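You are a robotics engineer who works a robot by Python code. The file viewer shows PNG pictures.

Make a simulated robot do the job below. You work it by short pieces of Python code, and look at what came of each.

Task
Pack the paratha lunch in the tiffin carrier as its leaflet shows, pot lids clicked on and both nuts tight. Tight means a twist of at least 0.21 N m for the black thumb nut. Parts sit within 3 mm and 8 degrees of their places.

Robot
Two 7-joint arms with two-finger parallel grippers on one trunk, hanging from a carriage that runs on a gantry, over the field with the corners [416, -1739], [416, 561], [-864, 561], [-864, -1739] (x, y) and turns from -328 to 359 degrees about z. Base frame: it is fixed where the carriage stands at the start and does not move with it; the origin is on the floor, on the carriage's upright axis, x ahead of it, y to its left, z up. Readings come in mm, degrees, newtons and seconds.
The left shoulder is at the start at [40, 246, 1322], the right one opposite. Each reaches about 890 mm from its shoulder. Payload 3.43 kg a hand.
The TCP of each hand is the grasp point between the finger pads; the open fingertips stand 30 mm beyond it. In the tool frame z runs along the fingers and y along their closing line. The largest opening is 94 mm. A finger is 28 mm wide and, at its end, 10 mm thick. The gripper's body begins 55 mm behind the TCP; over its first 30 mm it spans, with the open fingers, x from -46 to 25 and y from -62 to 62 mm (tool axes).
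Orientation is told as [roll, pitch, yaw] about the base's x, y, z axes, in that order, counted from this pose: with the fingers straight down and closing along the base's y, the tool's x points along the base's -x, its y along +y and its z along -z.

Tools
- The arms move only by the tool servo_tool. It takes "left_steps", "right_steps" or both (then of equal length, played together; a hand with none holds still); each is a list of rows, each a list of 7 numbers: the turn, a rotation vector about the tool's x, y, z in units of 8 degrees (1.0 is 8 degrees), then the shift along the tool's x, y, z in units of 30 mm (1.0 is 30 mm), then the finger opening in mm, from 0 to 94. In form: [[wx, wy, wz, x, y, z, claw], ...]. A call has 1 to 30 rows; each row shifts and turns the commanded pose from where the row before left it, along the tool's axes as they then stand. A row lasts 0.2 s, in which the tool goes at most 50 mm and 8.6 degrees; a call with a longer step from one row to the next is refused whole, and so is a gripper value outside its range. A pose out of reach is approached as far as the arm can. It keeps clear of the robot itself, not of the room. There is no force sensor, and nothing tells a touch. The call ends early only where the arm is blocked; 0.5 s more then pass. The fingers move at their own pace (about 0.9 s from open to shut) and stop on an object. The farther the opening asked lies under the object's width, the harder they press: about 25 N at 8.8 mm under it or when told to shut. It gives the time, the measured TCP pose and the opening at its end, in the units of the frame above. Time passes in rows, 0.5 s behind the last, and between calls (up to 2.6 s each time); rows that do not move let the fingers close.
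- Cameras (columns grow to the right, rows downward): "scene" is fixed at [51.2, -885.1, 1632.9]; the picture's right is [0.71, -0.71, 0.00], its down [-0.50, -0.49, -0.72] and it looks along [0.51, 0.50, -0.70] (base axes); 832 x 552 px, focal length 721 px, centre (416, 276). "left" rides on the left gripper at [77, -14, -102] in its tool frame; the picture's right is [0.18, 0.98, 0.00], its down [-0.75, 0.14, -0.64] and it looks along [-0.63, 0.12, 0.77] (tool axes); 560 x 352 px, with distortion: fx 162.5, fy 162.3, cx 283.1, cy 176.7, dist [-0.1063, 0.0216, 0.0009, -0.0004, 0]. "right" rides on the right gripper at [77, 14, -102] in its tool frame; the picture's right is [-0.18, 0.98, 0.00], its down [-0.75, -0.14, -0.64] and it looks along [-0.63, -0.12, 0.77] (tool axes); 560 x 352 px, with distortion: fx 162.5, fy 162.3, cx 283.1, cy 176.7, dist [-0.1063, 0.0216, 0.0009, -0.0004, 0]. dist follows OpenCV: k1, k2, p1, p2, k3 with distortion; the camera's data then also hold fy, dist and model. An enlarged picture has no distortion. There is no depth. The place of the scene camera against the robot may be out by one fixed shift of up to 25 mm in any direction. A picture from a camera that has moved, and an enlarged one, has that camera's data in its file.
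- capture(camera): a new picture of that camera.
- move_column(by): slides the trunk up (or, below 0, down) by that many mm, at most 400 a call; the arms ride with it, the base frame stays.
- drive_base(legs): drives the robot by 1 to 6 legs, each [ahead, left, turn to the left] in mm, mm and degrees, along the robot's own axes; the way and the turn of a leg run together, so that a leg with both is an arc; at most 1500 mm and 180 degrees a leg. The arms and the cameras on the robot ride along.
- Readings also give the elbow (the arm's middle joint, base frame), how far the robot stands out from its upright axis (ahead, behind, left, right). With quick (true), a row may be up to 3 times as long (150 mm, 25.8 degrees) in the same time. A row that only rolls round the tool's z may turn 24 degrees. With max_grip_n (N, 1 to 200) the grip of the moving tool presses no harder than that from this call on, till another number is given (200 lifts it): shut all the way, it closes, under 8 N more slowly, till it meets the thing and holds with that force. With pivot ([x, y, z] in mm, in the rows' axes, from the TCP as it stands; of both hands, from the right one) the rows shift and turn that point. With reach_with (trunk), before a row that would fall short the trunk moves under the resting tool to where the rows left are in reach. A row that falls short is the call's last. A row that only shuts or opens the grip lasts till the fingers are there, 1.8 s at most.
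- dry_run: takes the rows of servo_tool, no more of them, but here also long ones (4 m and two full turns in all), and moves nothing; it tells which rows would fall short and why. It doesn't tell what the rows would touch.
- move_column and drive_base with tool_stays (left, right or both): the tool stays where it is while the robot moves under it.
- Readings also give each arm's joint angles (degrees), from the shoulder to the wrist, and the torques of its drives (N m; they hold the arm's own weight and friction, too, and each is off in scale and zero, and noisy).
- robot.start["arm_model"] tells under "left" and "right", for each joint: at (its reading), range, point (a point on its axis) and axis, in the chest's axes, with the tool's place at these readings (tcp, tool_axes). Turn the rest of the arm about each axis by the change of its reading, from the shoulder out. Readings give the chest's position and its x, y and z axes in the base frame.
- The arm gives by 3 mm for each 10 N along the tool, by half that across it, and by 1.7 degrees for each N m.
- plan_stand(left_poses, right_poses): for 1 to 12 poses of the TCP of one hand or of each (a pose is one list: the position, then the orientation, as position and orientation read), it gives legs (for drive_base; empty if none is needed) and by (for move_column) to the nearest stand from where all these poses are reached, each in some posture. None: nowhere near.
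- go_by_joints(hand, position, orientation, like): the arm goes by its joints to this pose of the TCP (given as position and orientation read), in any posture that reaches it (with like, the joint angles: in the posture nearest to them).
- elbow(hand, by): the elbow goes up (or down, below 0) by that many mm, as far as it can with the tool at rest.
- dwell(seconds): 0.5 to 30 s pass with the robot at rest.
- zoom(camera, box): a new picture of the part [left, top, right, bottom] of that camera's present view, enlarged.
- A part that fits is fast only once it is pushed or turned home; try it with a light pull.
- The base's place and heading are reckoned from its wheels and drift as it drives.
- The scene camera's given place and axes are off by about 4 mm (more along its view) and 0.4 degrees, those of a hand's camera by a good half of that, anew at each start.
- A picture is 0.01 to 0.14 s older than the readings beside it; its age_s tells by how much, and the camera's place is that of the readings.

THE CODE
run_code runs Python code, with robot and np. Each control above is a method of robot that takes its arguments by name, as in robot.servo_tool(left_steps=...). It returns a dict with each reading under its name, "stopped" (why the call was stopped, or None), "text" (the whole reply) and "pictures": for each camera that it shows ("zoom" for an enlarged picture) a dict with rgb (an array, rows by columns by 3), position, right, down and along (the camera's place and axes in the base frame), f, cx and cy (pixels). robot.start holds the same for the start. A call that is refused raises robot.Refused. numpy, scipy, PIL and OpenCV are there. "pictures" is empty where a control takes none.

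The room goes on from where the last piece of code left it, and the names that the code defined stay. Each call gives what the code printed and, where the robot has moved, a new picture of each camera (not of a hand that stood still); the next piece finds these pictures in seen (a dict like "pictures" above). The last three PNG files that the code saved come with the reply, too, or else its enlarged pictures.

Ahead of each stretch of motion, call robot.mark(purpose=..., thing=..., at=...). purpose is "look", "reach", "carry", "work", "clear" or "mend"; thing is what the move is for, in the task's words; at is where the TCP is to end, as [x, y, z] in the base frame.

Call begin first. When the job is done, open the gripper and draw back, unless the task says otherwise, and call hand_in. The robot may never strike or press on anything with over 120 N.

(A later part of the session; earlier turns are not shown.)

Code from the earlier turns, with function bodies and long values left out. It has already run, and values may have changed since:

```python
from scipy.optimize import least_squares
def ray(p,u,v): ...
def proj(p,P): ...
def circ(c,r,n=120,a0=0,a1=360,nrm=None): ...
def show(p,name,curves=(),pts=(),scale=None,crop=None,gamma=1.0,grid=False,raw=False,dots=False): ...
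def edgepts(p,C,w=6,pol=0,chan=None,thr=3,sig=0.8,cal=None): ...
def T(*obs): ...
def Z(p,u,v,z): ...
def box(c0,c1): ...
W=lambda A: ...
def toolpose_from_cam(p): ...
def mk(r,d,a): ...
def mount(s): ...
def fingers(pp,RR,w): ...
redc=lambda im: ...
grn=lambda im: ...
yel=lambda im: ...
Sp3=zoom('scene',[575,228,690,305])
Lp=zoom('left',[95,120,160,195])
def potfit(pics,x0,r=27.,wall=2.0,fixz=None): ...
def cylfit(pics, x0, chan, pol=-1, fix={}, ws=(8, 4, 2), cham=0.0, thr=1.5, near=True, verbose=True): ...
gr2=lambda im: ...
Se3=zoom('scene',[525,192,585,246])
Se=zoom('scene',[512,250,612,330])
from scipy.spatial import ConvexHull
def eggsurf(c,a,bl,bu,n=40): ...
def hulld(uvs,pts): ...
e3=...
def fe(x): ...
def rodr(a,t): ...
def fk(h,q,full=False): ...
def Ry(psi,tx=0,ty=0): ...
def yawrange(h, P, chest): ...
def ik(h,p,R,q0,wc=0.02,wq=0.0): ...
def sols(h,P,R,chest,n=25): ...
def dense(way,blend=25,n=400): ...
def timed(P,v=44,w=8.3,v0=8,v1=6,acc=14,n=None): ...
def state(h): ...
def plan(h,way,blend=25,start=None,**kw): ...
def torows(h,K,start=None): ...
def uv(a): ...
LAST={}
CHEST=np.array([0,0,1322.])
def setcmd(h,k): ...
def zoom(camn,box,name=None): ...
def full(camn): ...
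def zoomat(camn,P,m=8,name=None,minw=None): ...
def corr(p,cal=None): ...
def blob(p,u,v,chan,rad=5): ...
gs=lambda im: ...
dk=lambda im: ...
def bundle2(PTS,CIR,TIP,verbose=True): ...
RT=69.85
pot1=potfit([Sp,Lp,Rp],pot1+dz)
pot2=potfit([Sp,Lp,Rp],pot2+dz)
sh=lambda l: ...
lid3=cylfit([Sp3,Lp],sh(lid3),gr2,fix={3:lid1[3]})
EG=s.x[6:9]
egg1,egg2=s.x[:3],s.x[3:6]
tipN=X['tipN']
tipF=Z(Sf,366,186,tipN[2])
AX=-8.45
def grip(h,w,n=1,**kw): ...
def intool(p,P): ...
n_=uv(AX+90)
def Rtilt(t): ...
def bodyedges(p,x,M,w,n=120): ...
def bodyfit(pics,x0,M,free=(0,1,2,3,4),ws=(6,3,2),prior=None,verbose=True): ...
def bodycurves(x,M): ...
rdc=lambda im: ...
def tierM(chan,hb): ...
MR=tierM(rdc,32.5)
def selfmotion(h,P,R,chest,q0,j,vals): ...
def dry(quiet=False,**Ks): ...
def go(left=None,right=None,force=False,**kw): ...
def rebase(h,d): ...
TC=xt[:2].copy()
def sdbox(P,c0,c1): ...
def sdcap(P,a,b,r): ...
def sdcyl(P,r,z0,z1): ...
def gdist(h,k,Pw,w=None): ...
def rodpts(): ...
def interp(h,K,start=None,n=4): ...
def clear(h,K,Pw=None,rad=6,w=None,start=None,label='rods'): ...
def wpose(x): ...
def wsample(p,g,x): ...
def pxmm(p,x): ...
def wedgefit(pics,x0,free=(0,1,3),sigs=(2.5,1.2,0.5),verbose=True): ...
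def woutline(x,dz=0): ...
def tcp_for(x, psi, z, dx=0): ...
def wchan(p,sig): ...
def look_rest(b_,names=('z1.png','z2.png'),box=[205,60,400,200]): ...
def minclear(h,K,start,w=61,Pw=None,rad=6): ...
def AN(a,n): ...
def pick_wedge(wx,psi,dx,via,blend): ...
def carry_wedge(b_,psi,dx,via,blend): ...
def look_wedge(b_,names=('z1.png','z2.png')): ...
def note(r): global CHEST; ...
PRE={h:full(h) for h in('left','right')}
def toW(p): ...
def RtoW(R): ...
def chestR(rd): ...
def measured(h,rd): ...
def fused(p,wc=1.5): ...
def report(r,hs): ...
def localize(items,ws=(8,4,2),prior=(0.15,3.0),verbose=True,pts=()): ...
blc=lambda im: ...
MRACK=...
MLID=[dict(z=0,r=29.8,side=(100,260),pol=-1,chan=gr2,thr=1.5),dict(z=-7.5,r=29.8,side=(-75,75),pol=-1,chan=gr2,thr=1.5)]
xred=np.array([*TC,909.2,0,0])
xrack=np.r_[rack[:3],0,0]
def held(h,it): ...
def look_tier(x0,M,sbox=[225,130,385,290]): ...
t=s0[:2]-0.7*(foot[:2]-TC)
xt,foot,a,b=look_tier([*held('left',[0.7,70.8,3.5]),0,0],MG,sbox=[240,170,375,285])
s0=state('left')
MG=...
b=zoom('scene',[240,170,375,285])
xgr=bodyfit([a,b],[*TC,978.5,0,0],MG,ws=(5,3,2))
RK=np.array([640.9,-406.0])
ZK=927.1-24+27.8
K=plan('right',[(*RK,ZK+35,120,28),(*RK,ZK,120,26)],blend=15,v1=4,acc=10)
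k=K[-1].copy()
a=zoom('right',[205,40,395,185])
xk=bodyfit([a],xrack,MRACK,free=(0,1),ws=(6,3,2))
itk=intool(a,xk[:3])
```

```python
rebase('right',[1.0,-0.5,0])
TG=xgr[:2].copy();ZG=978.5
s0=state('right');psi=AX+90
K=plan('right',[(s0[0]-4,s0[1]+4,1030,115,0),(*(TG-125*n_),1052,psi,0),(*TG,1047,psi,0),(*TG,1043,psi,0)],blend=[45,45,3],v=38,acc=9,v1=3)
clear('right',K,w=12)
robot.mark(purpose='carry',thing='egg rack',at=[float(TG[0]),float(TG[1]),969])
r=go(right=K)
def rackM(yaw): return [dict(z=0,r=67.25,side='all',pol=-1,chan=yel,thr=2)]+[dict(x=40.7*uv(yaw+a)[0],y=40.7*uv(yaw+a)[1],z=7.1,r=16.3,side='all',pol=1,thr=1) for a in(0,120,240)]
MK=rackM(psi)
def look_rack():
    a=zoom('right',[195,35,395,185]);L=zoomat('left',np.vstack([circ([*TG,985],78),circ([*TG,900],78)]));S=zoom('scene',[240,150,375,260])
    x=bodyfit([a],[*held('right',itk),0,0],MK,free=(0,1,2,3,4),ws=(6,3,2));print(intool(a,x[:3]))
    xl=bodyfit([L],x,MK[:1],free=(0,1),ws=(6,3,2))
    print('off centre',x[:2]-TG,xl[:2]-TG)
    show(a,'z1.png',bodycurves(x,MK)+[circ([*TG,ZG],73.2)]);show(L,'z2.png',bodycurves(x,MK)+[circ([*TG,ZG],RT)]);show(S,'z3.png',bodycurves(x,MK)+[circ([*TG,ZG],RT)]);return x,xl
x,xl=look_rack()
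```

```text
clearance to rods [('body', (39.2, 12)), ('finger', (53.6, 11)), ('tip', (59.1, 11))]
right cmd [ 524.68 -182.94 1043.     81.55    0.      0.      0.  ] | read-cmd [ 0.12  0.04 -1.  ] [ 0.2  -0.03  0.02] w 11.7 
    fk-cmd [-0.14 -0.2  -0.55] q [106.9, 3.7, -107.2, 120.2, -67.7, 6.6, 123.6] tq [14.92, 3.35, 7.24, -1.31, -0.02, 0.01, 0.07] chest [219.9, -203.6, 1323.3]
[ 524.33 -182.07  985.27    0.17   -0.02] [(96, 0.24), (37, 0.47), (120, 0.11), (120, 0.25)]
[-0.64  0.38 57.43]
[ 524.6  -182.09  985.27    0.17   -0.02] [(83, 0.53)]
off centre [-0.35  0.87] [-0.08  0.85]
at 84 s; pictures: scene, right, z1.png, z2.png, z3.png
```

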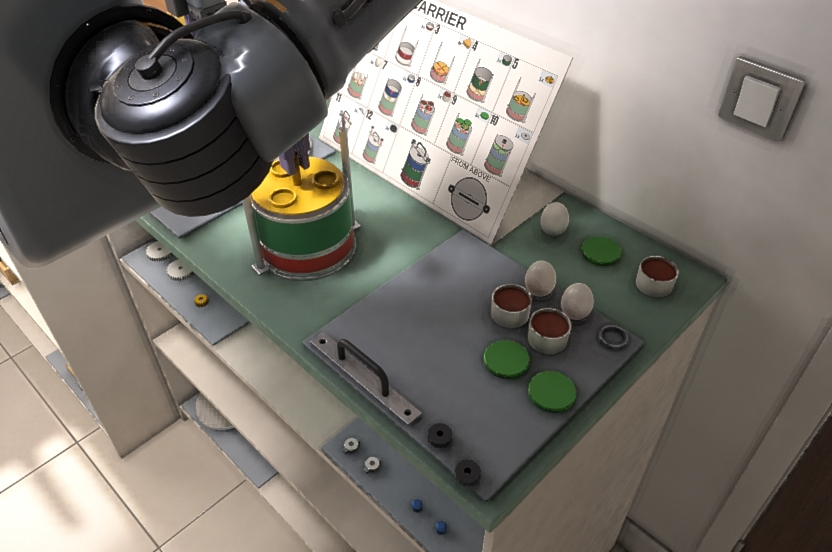

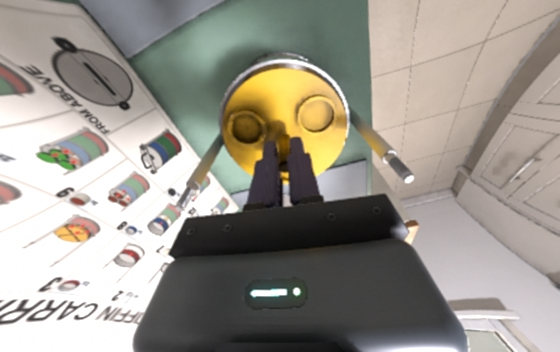

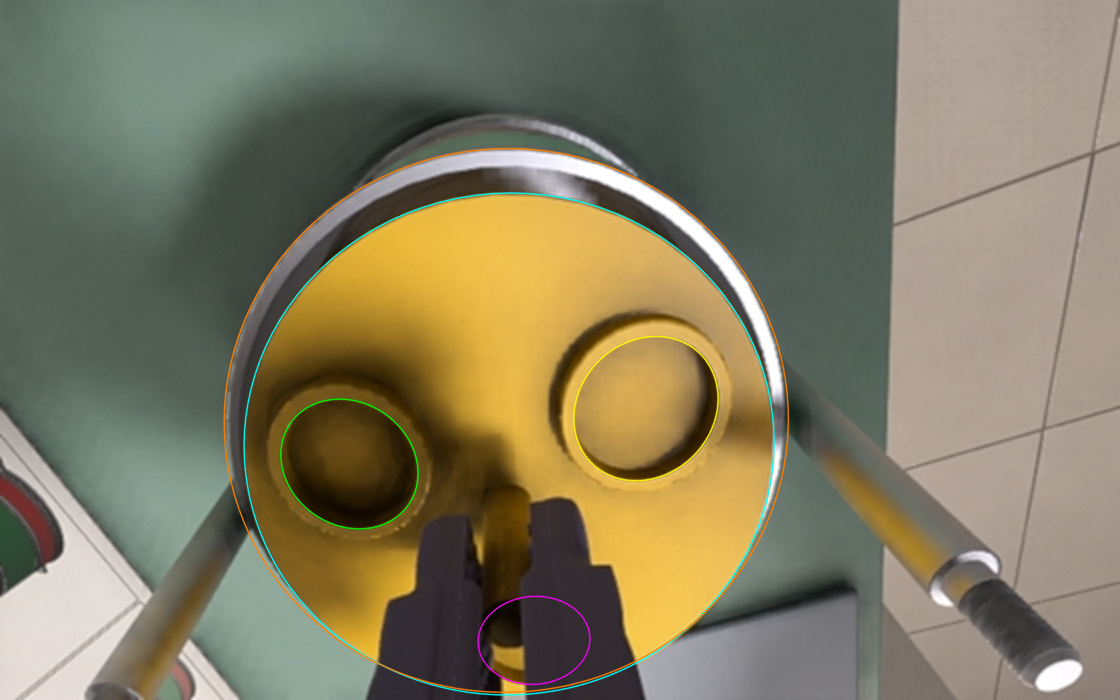

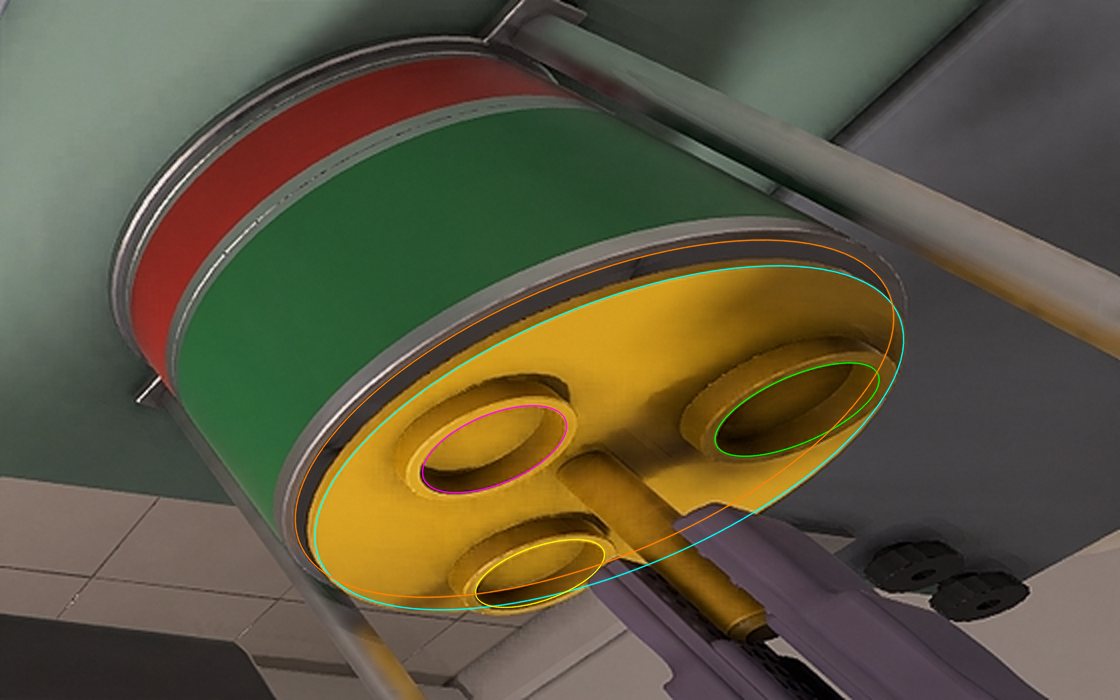

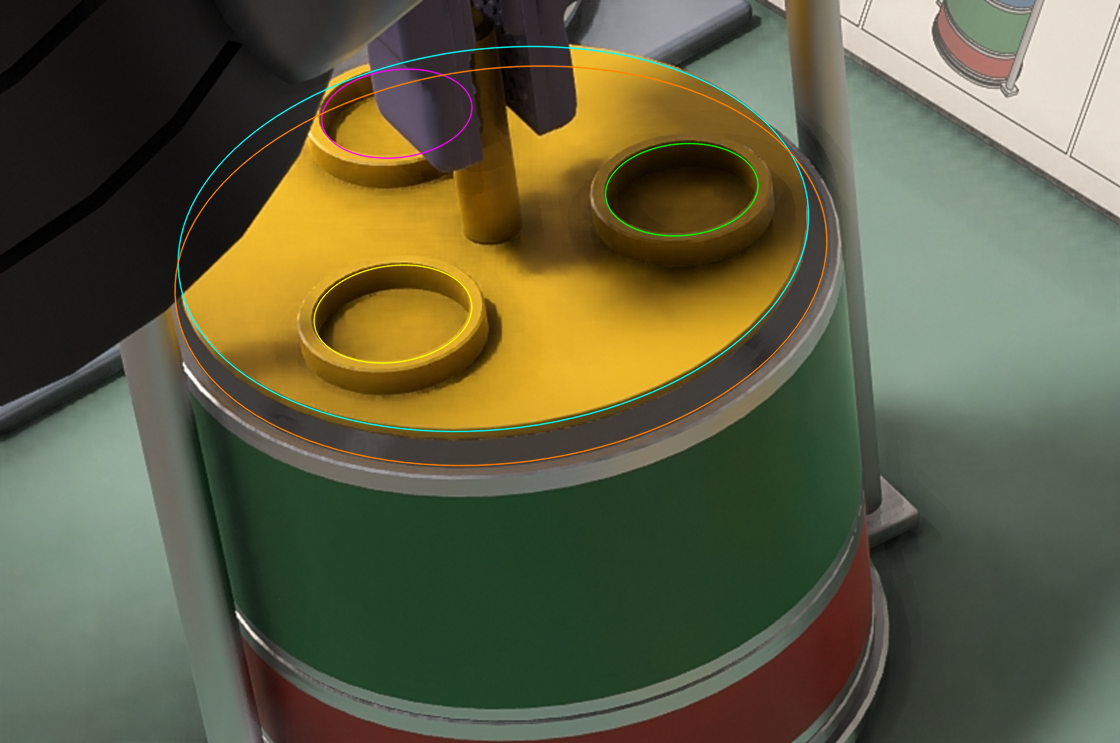

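```python
RODPIC=[zoom('right',[375,135,430,195]),zoom('right',[165,150,225,215])]
s0=state('right');t=s0[:2]+[0.1,-0.8]
K=plan('right',[(*t,1036,psi,0),(*t,969.3,psi,0)],blend=3,v=18,acc=5,v0=4,v1=2)
clear('right',K,w=12)
r=go(right=K)
a=zoom('right',[175,10,415,185]);L=zoomat('left',np.vstack([circ([*TG,985],78),circ([*TG,900],78)]))
xk=bodyfit([a],[*held('right',[-0.5,0.3,57]),0,0],MK,free=(0,1,2),ws=(6,3,2));print(intool(a,xk[:3]),xk[:2]-TG)
show(a,'z1.png',bodycurves(xk,MK)+[circ([*TG,ZG],RT)]);show(L,'z2.png',bodycurves(xk,MK))
```

```text
clearance to rods [('body', (26.4, 2)), ('ring', (32.4, 6)), ('finger', (53.4, 1))]
right cmd [ 524.78 -183.74  969.3    81.55    0.      0.      0.  ] | read-cmd [-0.38  1.74  1.2 ] [ 0.1  -0.01  0.02] w 11.7 
    fk-cmd [-0.43  0.91  0.56] q [99.4, 0.7, -115.0, 115.5, -63.5, -1.9, 120.5] tq [13.87, 2.1, 6.1, -1.07, 0.12, -0.3, -0.11] chest [220.0, -203.6, 1323.3]
[ 524.7  -182.01  911.97    0.      0.  ] [(32, 0.26), (37, 0.27), (114, 0.25), (99, 0.28)]
[-0.78  0.23 57.91] [0.02 0.93]
at 86 s; pictures: scene, right, z1.png, z2.png
```

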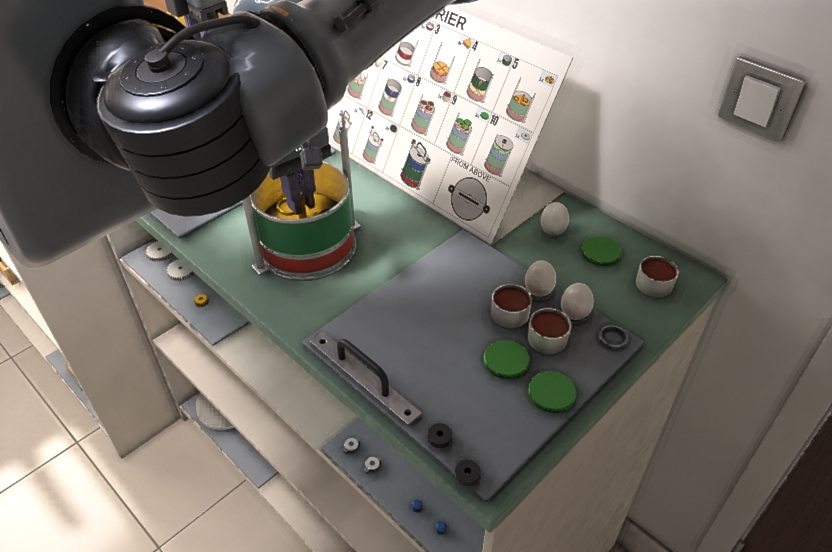

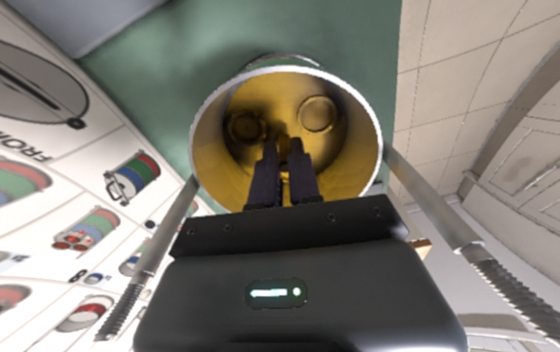

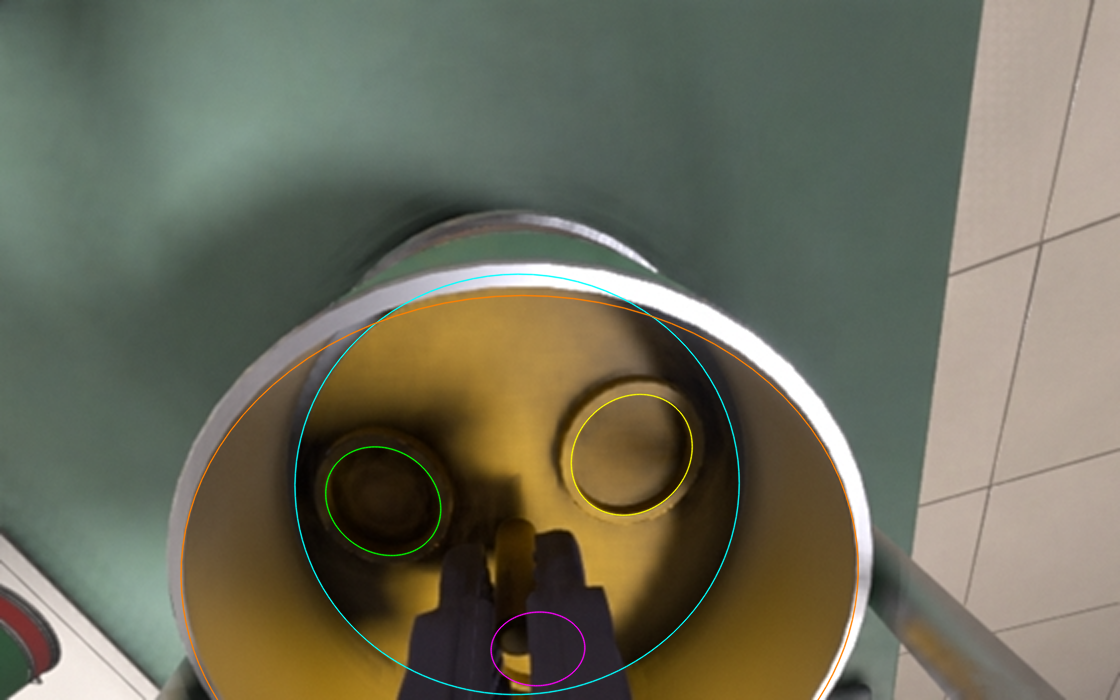

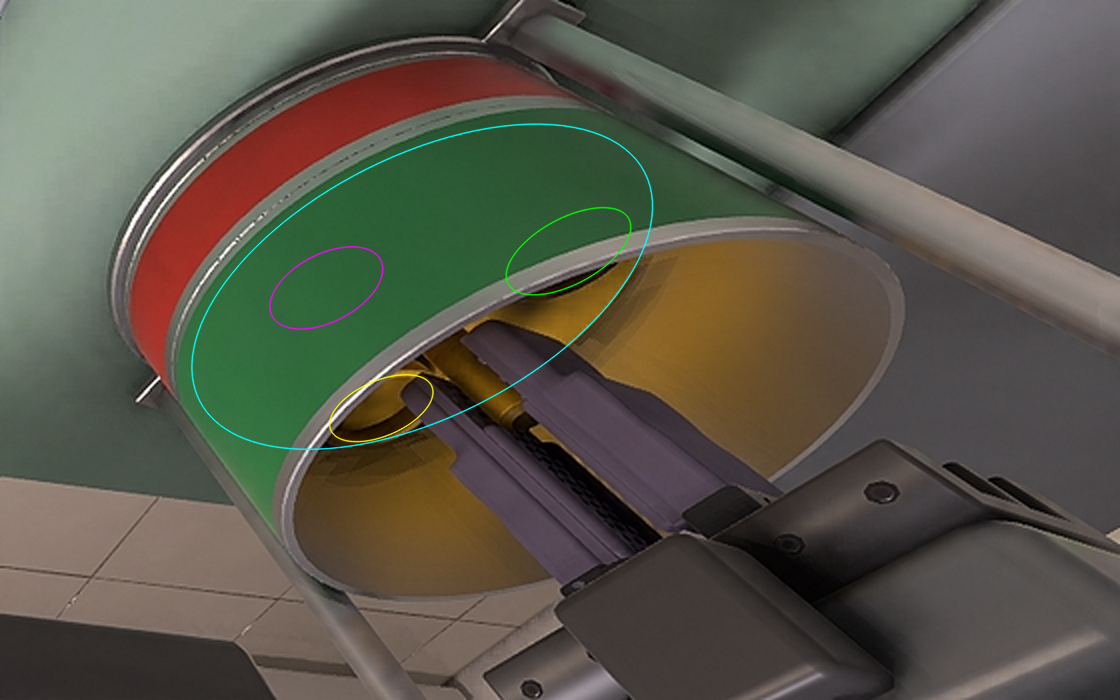

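```python
MRIM2=[dict(z=0,r=RT,side='all',pol=1,thr=3),dict(z=0,r=73.1,side='all',pol=-1,thr=3)]
a2=zoom('right',[180,55,395,215])
xrim=bodyfit([a,a2],[*TG,ZG,0,0],MRIM2,free=(0,1,2),ws=(8,4,2))
xk2=bodyfit([a,a2],xk,MK[2:],free=(0,1,2),ws=(4,2));print('rack - rim',xk2[:3]-xrim[:3],xk[:3]-xrim[:3])
show(a2,'z1.png',bodycurves(xrim,MRIM2)+bodycurves(xk2,MK),gamma=0.6)
show(RODPIC[0],'z2.png',pts=[tipN],grid=50);show(RODPIC[1],'z3.png',pts=[tipF],grid=50)
```

```text
[ 524.37 -183.72  976.8     0.      0.  ] [(61, 0.33), (45, 0.76), (77, 0.34), (55, 0.73)]
[ 524.61 -182.22  912.44    0.      0.  ] [(111, 0.17), (99, 0.3), (107, 0.22), (104, 0.24)]
rack - rim [  0.24   1.5  -64.36] [  0.33   1.71 -64.83]
at 86 s; pictures: z1.png, z2.png, z3.png
```

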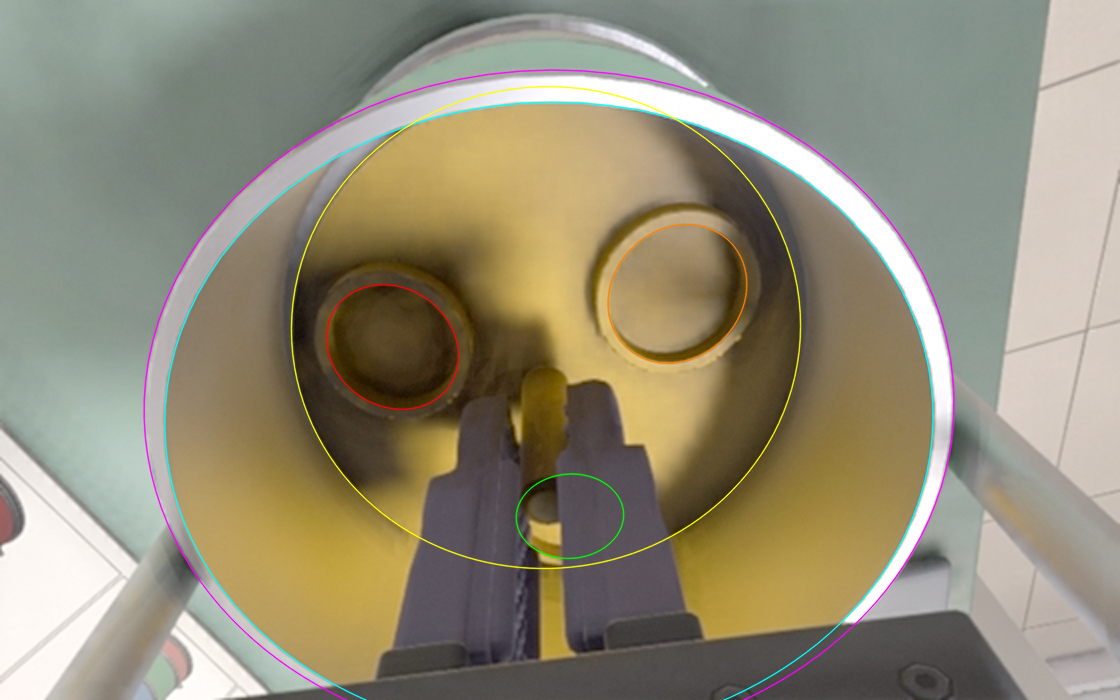

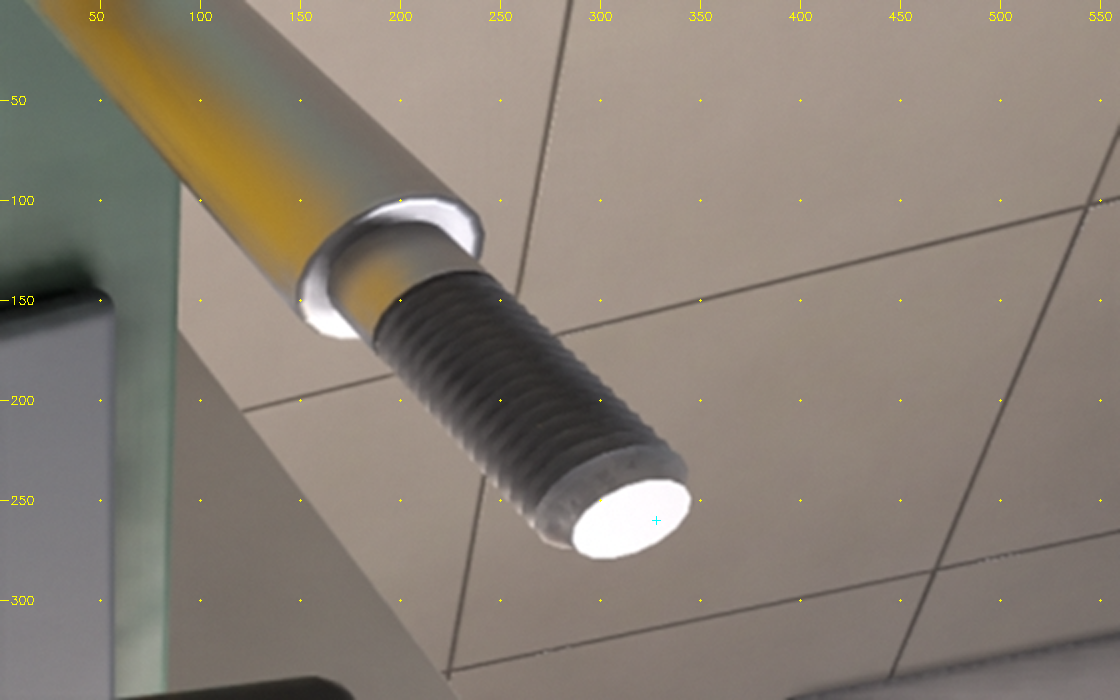

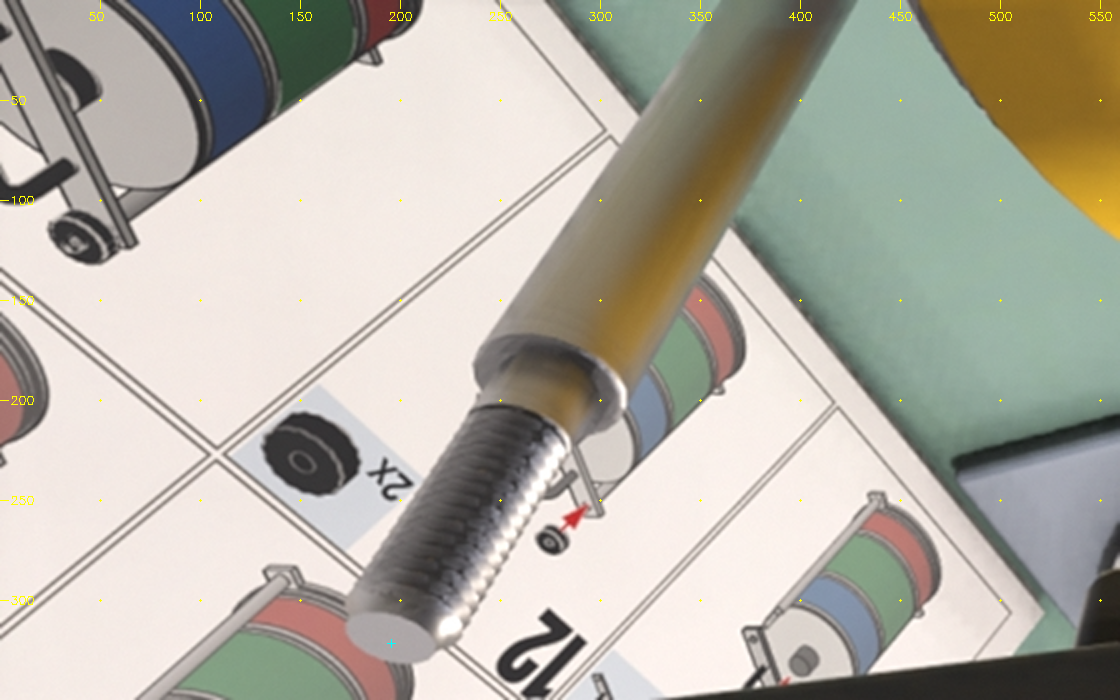

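```python
SC=robot.start['pictures']['scene'];SC['cam']='scene'
print('counter back corners',Z(SC,728,282,863),Z(SC,300,52,863),Z(SC,565,192,863))
Lf1=zoom('scene',[470,20,600,260]);show(Lf1,'z1.png',grid=50,scale=1.3)
show(PRE['right'],'z2.png',grid=20,crop=(0,0,300,200))
```

```text
counter back corners [ 911.42 -690.95  863.  ] [915.78 324.36 863.  ] [ 918.04 -388.96  863.  ]
at 86 s; pictures: z1.png, z2.png
```

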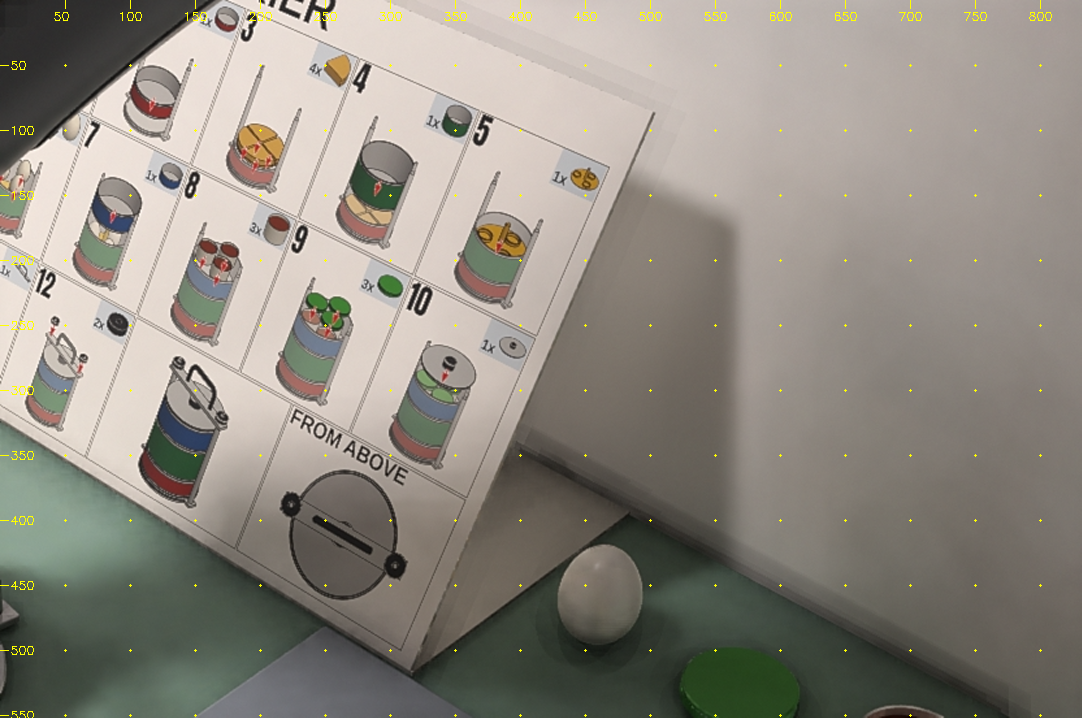

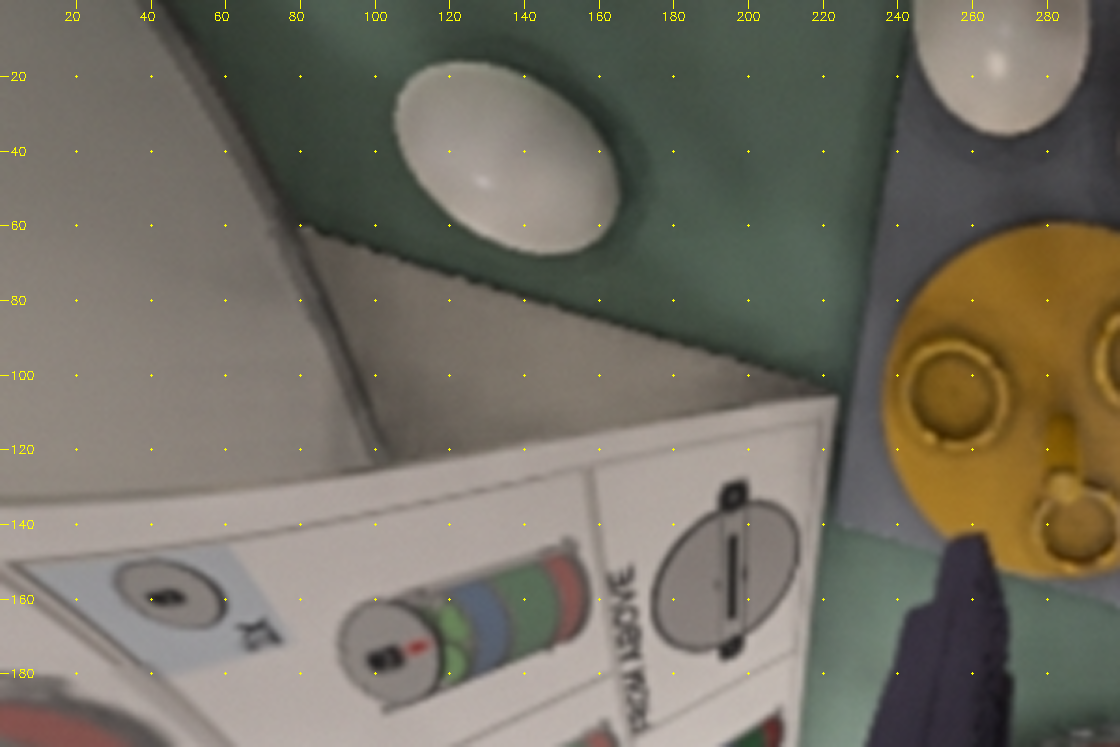

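```python
b0=Z(Lf1,317,517,863);b1=Z(Lf1,484,396,865);o_,d_=ray(corr(Lf1),502,87);tr_=o_+d_*(b0[1]-o_[1])/d_[1];print(b0,b1,tr_)
e3b=e3+[(PRE['right'],[(105,33),(110,20),(125,16),(145,21),(160,36),(165,50),(159,63),(146,68),(128,63),(112,50)])]
s=least_squares(lambda c:np.concatenate([hulld(proj(corr(p),eggsurf(c,*EG)),pts)*(1 if p['cam']=='scene' else 6) for p,pts in e3b]),[817,-438,888]);print(s.x,np.std(s.fun));egg3=s.x
def cylcloud(c,r,z0,z1,n=40,dz=5): return np.vstack([circ([c[0],c[1],z],r,n) for z in np.r_[np.arange(z0,z1,dz),z1]])
def eggcloud(c): return eggsurf(c,*EG,n=12)
LEAF=np.array([[b0[0]+(tr_[0]-b0[0])*t,y,b0[2]+(tr_[2]-b0[2])*t] for t in np.linspace(0,1,70) for y in np.r_[b0[1],np.arange(-370,34,20),34]])
WALL=np.array([[912,y,z] for y in np.arange(-700,-380,15) for z in np.arange(865,1250,15)])
def eggtcp(c,psi,ty,dx=0,dz=19.8):   # egg's equator centre at tool (dx,0,dz)
    return np.r_[np.asarray(c)-Ry(psi,0,ty)@[dx,0,dz],psi,0,ty]
def static(k,Pw,label,rad=0,w=None): return clear('right',np.array([k]),Pw=Pw,rad=rad,start=k,label=label,w=w)
RC=np.array([524.6,-183.2]);ZE=937.1
ringpos=lambda th:np.r_[RC+40.7*uv(th),ZE]
WALLG=cylcloud(TG,RT,915,ZG,90)
for th,psi,ty,dx in((AX+90,AX+90,-8,-4),(AX-30,AX+150,6,4),(AX+210,AX+210,-6,-4)):
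    k=np.r_[eggtcp(ringpos(th),psi,ty,dx),49];print(round(th));static(k,WALLG,'wall');static(k,rodpts(),'rods',6)
    static(k,np.vstack([eggcloud(ringpos(th+120)),eggcloud(ringpos(th-120)),cylcloud(RC,6,912,966,10)]),'eggs/post')
print('picks')
for psi in(90,105):static(np.r_[eggtcp(egg3,psi,-8,-4),56],np.vstack([LEAF,WALL]),'leaflet')
POTS=np.vstack([cylcloud(p,27,871,905) for p in(pot1,pot2)])
for psi in(135,150,165,180):static(np.r_[eggtcp(egg1,psi,6,4),52],np.vstack([POTS,eggcloud(egg2),LEAF]),'egg1 %d'%psi)
for psi in(165,180,195):static(np.r_[eggtcp(egg2,psi,-6,-4),54],POTS,'egg2 %d'%psi)
```

```text
[ 729.56 -387.06  863.  ] [ 914.87 -390.05  865.  ] [ 877.82 -387.06 1124.44]
[ 817.84 -438.99  891.21] 3.9273740392651173
82
clearance to wall [('finger', (7.0, 0)), ('tip', (7.6, 0)), ('slide', (35.9, 0))]
clearance to rods [('body', (26.7, 0)), ('ring', (34.8, 0)), ('slide', (35.2, 0))]
clearance to eggs/post [('tip', (20.6, 0)), ('finger', (21.1, 0)), ('slide', (41.6, 0))]
-38
clearance to wall [('finger', (6.3, 0)), ('tip', (7.3, 0)), ('slide', (35.2, 0))]
clearance to rods [('body', (11.5, 0)), ('ring', (12.8, 0)), ('tip', (14.1, 0))]
clearance to eggs/post [('tip', (21.0, 0)), ('finger', (21.8, 0)), ('servo', (41.6, 0))]
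202
clearance to wall [('finger', (6.3, 0)), ('tip', (7.4, 0)), ('slide', (35.2, 0))]
clearance to rods [('cam', (-5.8, 0)), ('body', (12.7, 0)), ('servo', (13.0, 0))]
clearance to eggs/post [('tip', (20.9, 0)), ('finger', (21.7, 0)), ('slide', (42.8, 0))]
picks
clearance to leaflet [('servo', (21.4, 0)), ('ring', (29.8, 0)), ('j6', (38.7, 0))]
clearance to leaflet [('servo', (25.4, 0)), ('j6', (28.3, 0)), ('ring', (29.4, 0))]
clearance to egg1 135 [('tip', (1.2, 0)), ('finger', (5.1, 0)), ('slide', (54.0, 0))]
clearance to egg1 150 [('tip', (7.2, 0)), ('finger', (8.8, 0)), ('slide', (49.5, 0))]
clearance to egg1 165 [('finger', (4.6, 0)), ('tip', (5.1, 0)), ('slide', (47.8, 0))]
clearance to egg1 180 [('finger', (3.8, 0)), ('tip', (6.1, 0)), ('slide', (46.8, 0))]
clearance to egg2 165 [('tip', (24.6, 0)), ('finger', (28.6, 0)), ('servo', (71.3, 0))]
clearance to egg2 180 [('tip', (32.2, 0)), ('finger', (34.2, 0)), ('servo', (71.6, 0))]
clearance to egg2 195 [('tip', (25.4, 0)), ('finger', (26.2, 0)), ('slide', (71.1, 0))]
at 86 s; pictures: none, as the robot has not moved
```

```python
def md(k,Pw,rad=0): return min(d.min() for d in gdist('right',k,Pw).values())-rad
th=AX+210;best=[]
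for psi in list(np.arange(195,225,3))+list(np.arange(21,50,4)):
    for ty in(0,3,6,9):
        for dx in(3,5,7):
            sg=-1 if psi>100 else 1
            k=np.r_[eggtcp(ringpos(th),psi,sg*ty,sg*dx),49];a_,b_2=md(k,WALLG),md(k,rodpts(),6)
            best.append((round(min(a_*1.5,b_2),1),round(a_,1),round(b_2,1),psi,sg*ty,sg*dx))
best.sort(reverse=True)
print([tuple(map(float,b)) for b in best if b[3]>100][:8]);print([tuple(map(float,b)) for b in best if b[3]<100][:8])
for psi in(21.5,29,33):
    k=eggtcp(ringpos(th),psi,6,5);print(psi,ik('right',k[:3]-CHEST,Ry(*k[3:6]),LAST['right_joint angles']))
```

```text
[(8.8, 5.9, 10.5, 210.0, -9.0, -7.0), (7.6, 5.1, 9.3, 210.0, -6.0, -7.0), (6.3, 4.2, 11.0, 213.0, -9.0, -7.0), (6.2, 4.1, 10.1, 210.0, -9.0, -5.0), (5.4, 3.6, 6.9, 213.0, -6.0, -7.0), (5.2, 4.3, 5.2, 210.0, -3.0, -7.0), (5.1, 3.4, 7.3, 210.0, -6.0, -5.0), (4.9, 3.3, 8.5, 216.0, -9.0, -7.0)]
[(11.2, 7.5, 11.8, 21.0, 3.0, 7.0), (10.9, 8.1, 10.9, 21.0, 6.0, 7.0), (10.6, 7.1, 13.1, 25.0, 6.0, 7.0), (10.1, 6.7, 12.6, 21.0, 6.0, 5.0), (9.7, 7.7, 9.7, 25.0, 9.0, 7.0), (9.6, 6.4, 11.2, 25.0, 9.0, 5.0), (9.4, 6.2, 13.1, 29.0, 9.0, 7.0), (9.4, 6.2, 9.9, 21.0, 3.0, 5.0)]
21.5 (array([ 78.7 ,   7.76, -99.04, 113.08, -84.  ,  -7.24, 172.  ]), np.float64(14.525750704368686), 2.842170943040401e-14)
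29 (array([  89.59,    3.13, -109.09,  115.34,  -73.56,   -2.44,  172.  ]), np.float64(0.6024098510359589), 2.842170943040401e-14)
33 (array([  94.49,    0.83, -113.48,  115.94,  -67.9 ,    0.02,  169.99]), np.float64(0.22852279316601076), 2.0098975798155436)
at 86 s; pictures: none, as the robot has not moved
```

```python
s0=state('right');k0=s0+[-0.1,-1.3,0.2,0,0,0,0];k1=k0.copy();k1[6]=26
pre=eggtcp(egg3+[0,-7,52],90,-8,-4)
K=plan('right',[(k0[0],k0[1],1035,psi_:=AX+90,0,0,30),(*(TG-150*n_),1045,88,0,0,50),(740,-480,1010,90,0,-8,62),(*pre,62)],blend=[30,60,50],start=k1,v=44,acc=11,v1=4)
K=np.vstack([k0,k1,K]);clear('right',K,w=12);clear('right',K,np.vstack([LEAF,WALL]),0,label='leaflet');clear('right',K,np.vstack([eggcloud(e) for e in(egg1,egg2,egg3)]),0,label='eggs')
robot.mark(purpose='carry',thing='egg rack',at=[float(a_) for a_ in k0[:3]])
r=go(right=K[:2],quiet=True)
a=zoom('right',[180,55,395,215]);xrim=bodyfit([a],xrim,MRIM2,free=(0,1,2),ws=(4,2));xk2=bodyfit([a],xk2,MK[2:],free=(0,1,2),ws=(5,3,2));print('rack - rim',xk2[:3]-xrim[:3])
robot.mark(purpose='reach',thing='egg',at=[float(a_) for a_ in pre[:3]])
r=go(right=K[2:])
E3=zoomat('right',eggcloud(egg3),m=18);E3s=zoom('scene',[520,180,595,250])
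show(E3,'z1.png',[eggcloud(egg3)],dots=True,grid=50);show(E3s,'z2.png',[eggcloud(egg3)],dots=True,grid=50)
```

```text
clearance to rods [('body', (26.3, 0)), ('ring', (32.3, 0)), ('finger', (43.6, 4))]
clearance to leaflet [('servo', (28.0, 17)), ('j6', (39.2, 17)), ('ring', (40.4, 17))]
clearance to eggs [('tip', (23.9, 17)), ('finger', (45.9, 17)), ('slide', (96.1, 17))]
[ 524.93 -183.72  977.09    0.      0.  ] [(75, 0.28), (55, 0.74)]
[ 524.73 -183.41  912.74    0.      0.  ] [(113, 0.2), (102, 0.2)]
rack - rim [ -0.2    0.32 -64.35]
right cmd [ 817.84 -452.7   962.26   90.      0.     -8.     62.  ] | read-cmd [-0.98 -0.35 -1.46] [-0.    0.1   0.08] w 62.0 
    fk-cmd [ 0.19 -0.68 -0.85] q [98.2, 28.4, -126.9, 70.5, -54.6, 23.2, 46.1] tq [21.45, -0.1, 6.03, -3.22, 0.12, 0.11, 0.01] chest [220.7, -203.2, 1321.7]
at 91 s; pictures: scene, right, z1.png, z2.png
```

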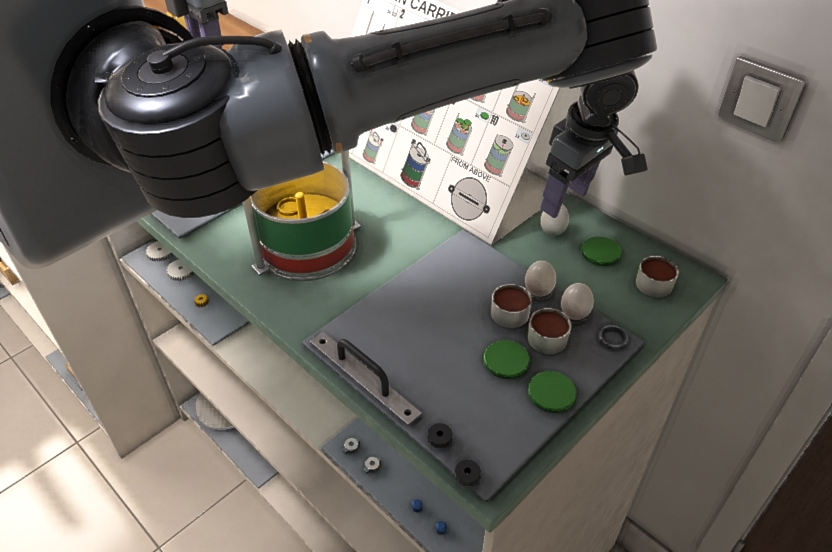

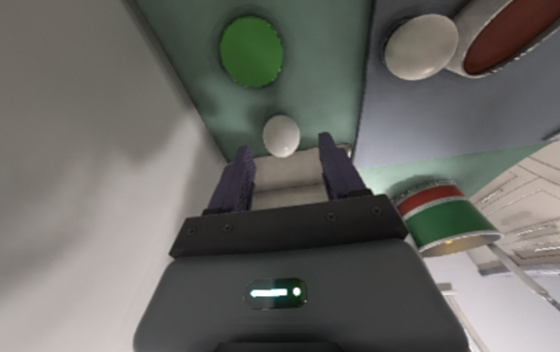

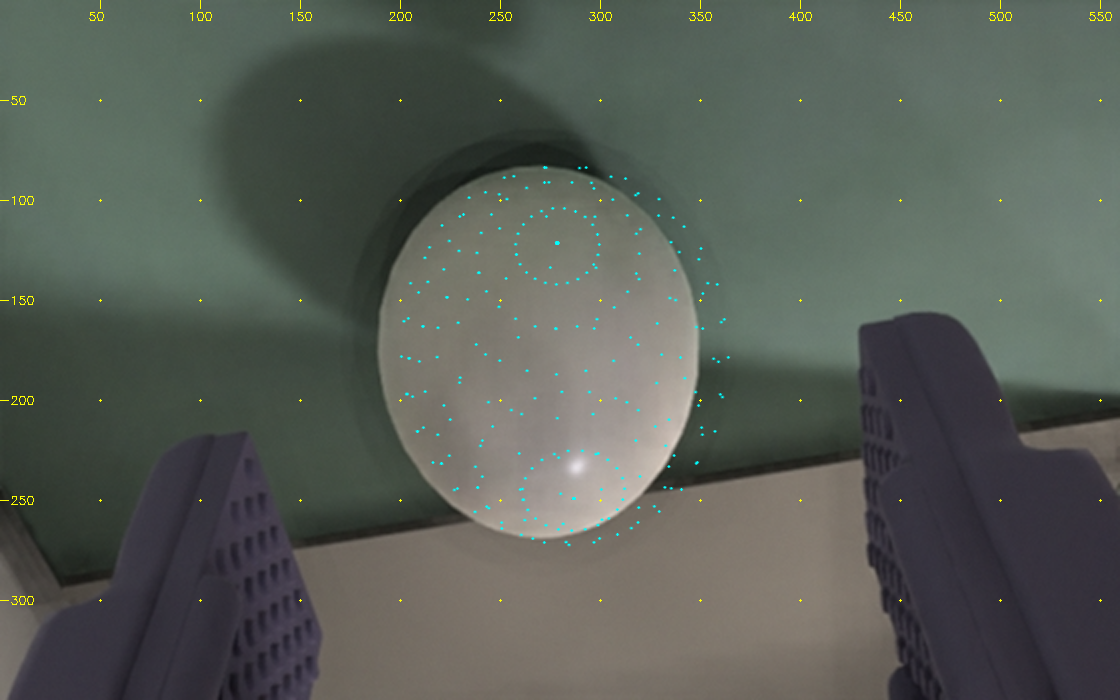

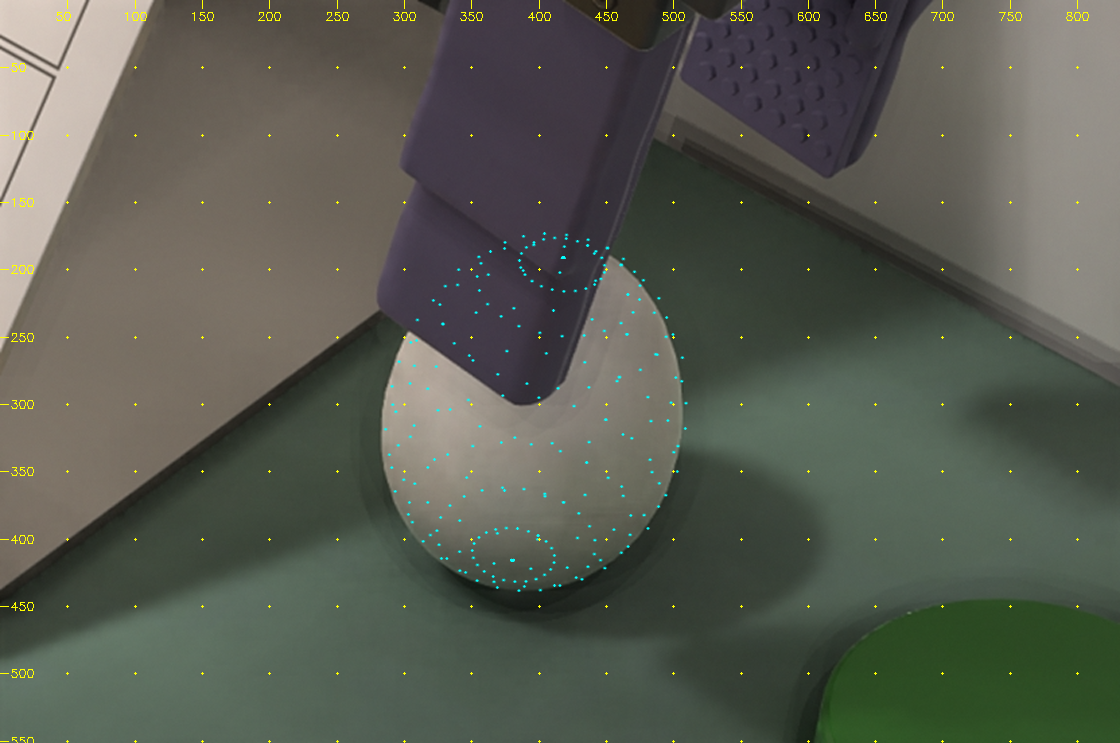

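```python
def eggpts(x,eg,n=36): return x[:3]+eggsurf(np.zeros(3),*eg,n=n)@Rtilt(x[3:5]).T
def eggedges(p,x,eg,w,thr=3):
    q=corr(p);P=eggpts(x,eg);u=proj(q,P);H=ConvexHull(u);C_=P[H.vertices]
    t=np.linspace(0,len(C_)-1,70);C_=np.stack([np.interp(t,np.arange(len(C_)),C_[:,j]) for j in range(3)],1)
    idx,uv_,N=edgepts(p,C_,w,-1,lambda im:im[...,0],thr,1.0);return q,uv_
def eggfit(pics,x0,free=(0,1,2),ws=(16,8,4,2.5),shape=False,verbose=True):
    x=np.r_[x0,0,0][:5].astype(float);free=list(free);eg=np.array(EG)
    for w in ws:
        E=[eggedges(p,x,eg,w) for p in pics];E=[e for e in E if len(e[1])]
        def f(y,sep=False):
            z=x.copy();z[free]=y[:len(free)];e_=y[len(free):] if shape else eg
            r=[hulld(proj(q,eggpts(z,e_)),uv_) for q,uv_ in E];return r if sep else np.concatenate(r)
        s=least_squares(f,np.r_[x[free],eg] if shape else x[free],loss='cauchy',f_scale=1.0,diff_step=None);x[free]=s.x[:len(free)]
        if shape: eg=s.x[len(free):]
    if verbose: print('egg',x,eg if shape else '',[(len(r),round(float(np.median(np.abs(r))),2)) for r in f(s.x,True)])
    return (x,eg) if shape else x
def eggline(p,x):
    P=eggpts(np.r_[x,0,0][:5],EG);H=ConvexHull(proj(corr(p),P));return P[np.r_[H.vertices,H.vertices[0]]]
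x,eg=eggfit([E3,Se3],egg3+[3,1,-3],shape=True)
E1=zoomat('right',eggcloud(egg1),m=12)
x1,eg1=eggfit([E1,Se,Lp],egg1,shape=True,ws=(8,4,2.5))
EG=(eg+eg1)/2
egg3=eggfit([E3,Se3],x[:3],ws=(4,2.5))[:3];egg1=eggfit([E1,Se,Lp],x1[:3],ws=(4,2.5))[:3];egg2=eggfit([Se,Lp],egg2,ws=(6,4,2.5))[:3]
show(E3,'z1.png',[eggline(E3,egg3)]);show(E1,'z2.png',[eggline(E1,egg1)])
L3=zoomat('right',circ(lid3[:3],32));xl3=bodyfit([L3],[*lid3[:3],0,0],MLID,free=(0,1));xl3=bodyfit([L3,Sp3],xl3,MLID,free=(0,1,2))
```

```text
egg [ 821.7  -436.28  884.13    0.      0.  ] [21.96 22.52 34.61] [(63, 0.65), (63, 0.74)]
egg [ 692.92 -506.88  893.08    0.      0.  ] [21.92 22.79 33.69] [(70, 0.54), (57, 0.99), (70, 0.95)]
egg [ 821.68 -436.51  884.3     0.      0.  ]  [(70, 0.51), (55, 0.85)]
egg [ 692.93 -506.85  892.85    0.      0.  ]  [(70, 0.77), (56, 0.84), (70, 0.96)]
egg [ 692.49 -570.51  893.48    0.      0.  ]  [(59, 0.75), (70, 0.84)]
[ 833.3  -520.79  871.22    0.      0.  ] [(54, 0.52), (31, 1.08)]
[ 833.52 -519.68  870.26    0.      0.  ] [(38, 1.27), (37, 0.53), (53, 0.34), (49, 0.21)]
at 91 s; pictures: z1.png, z2.png
```

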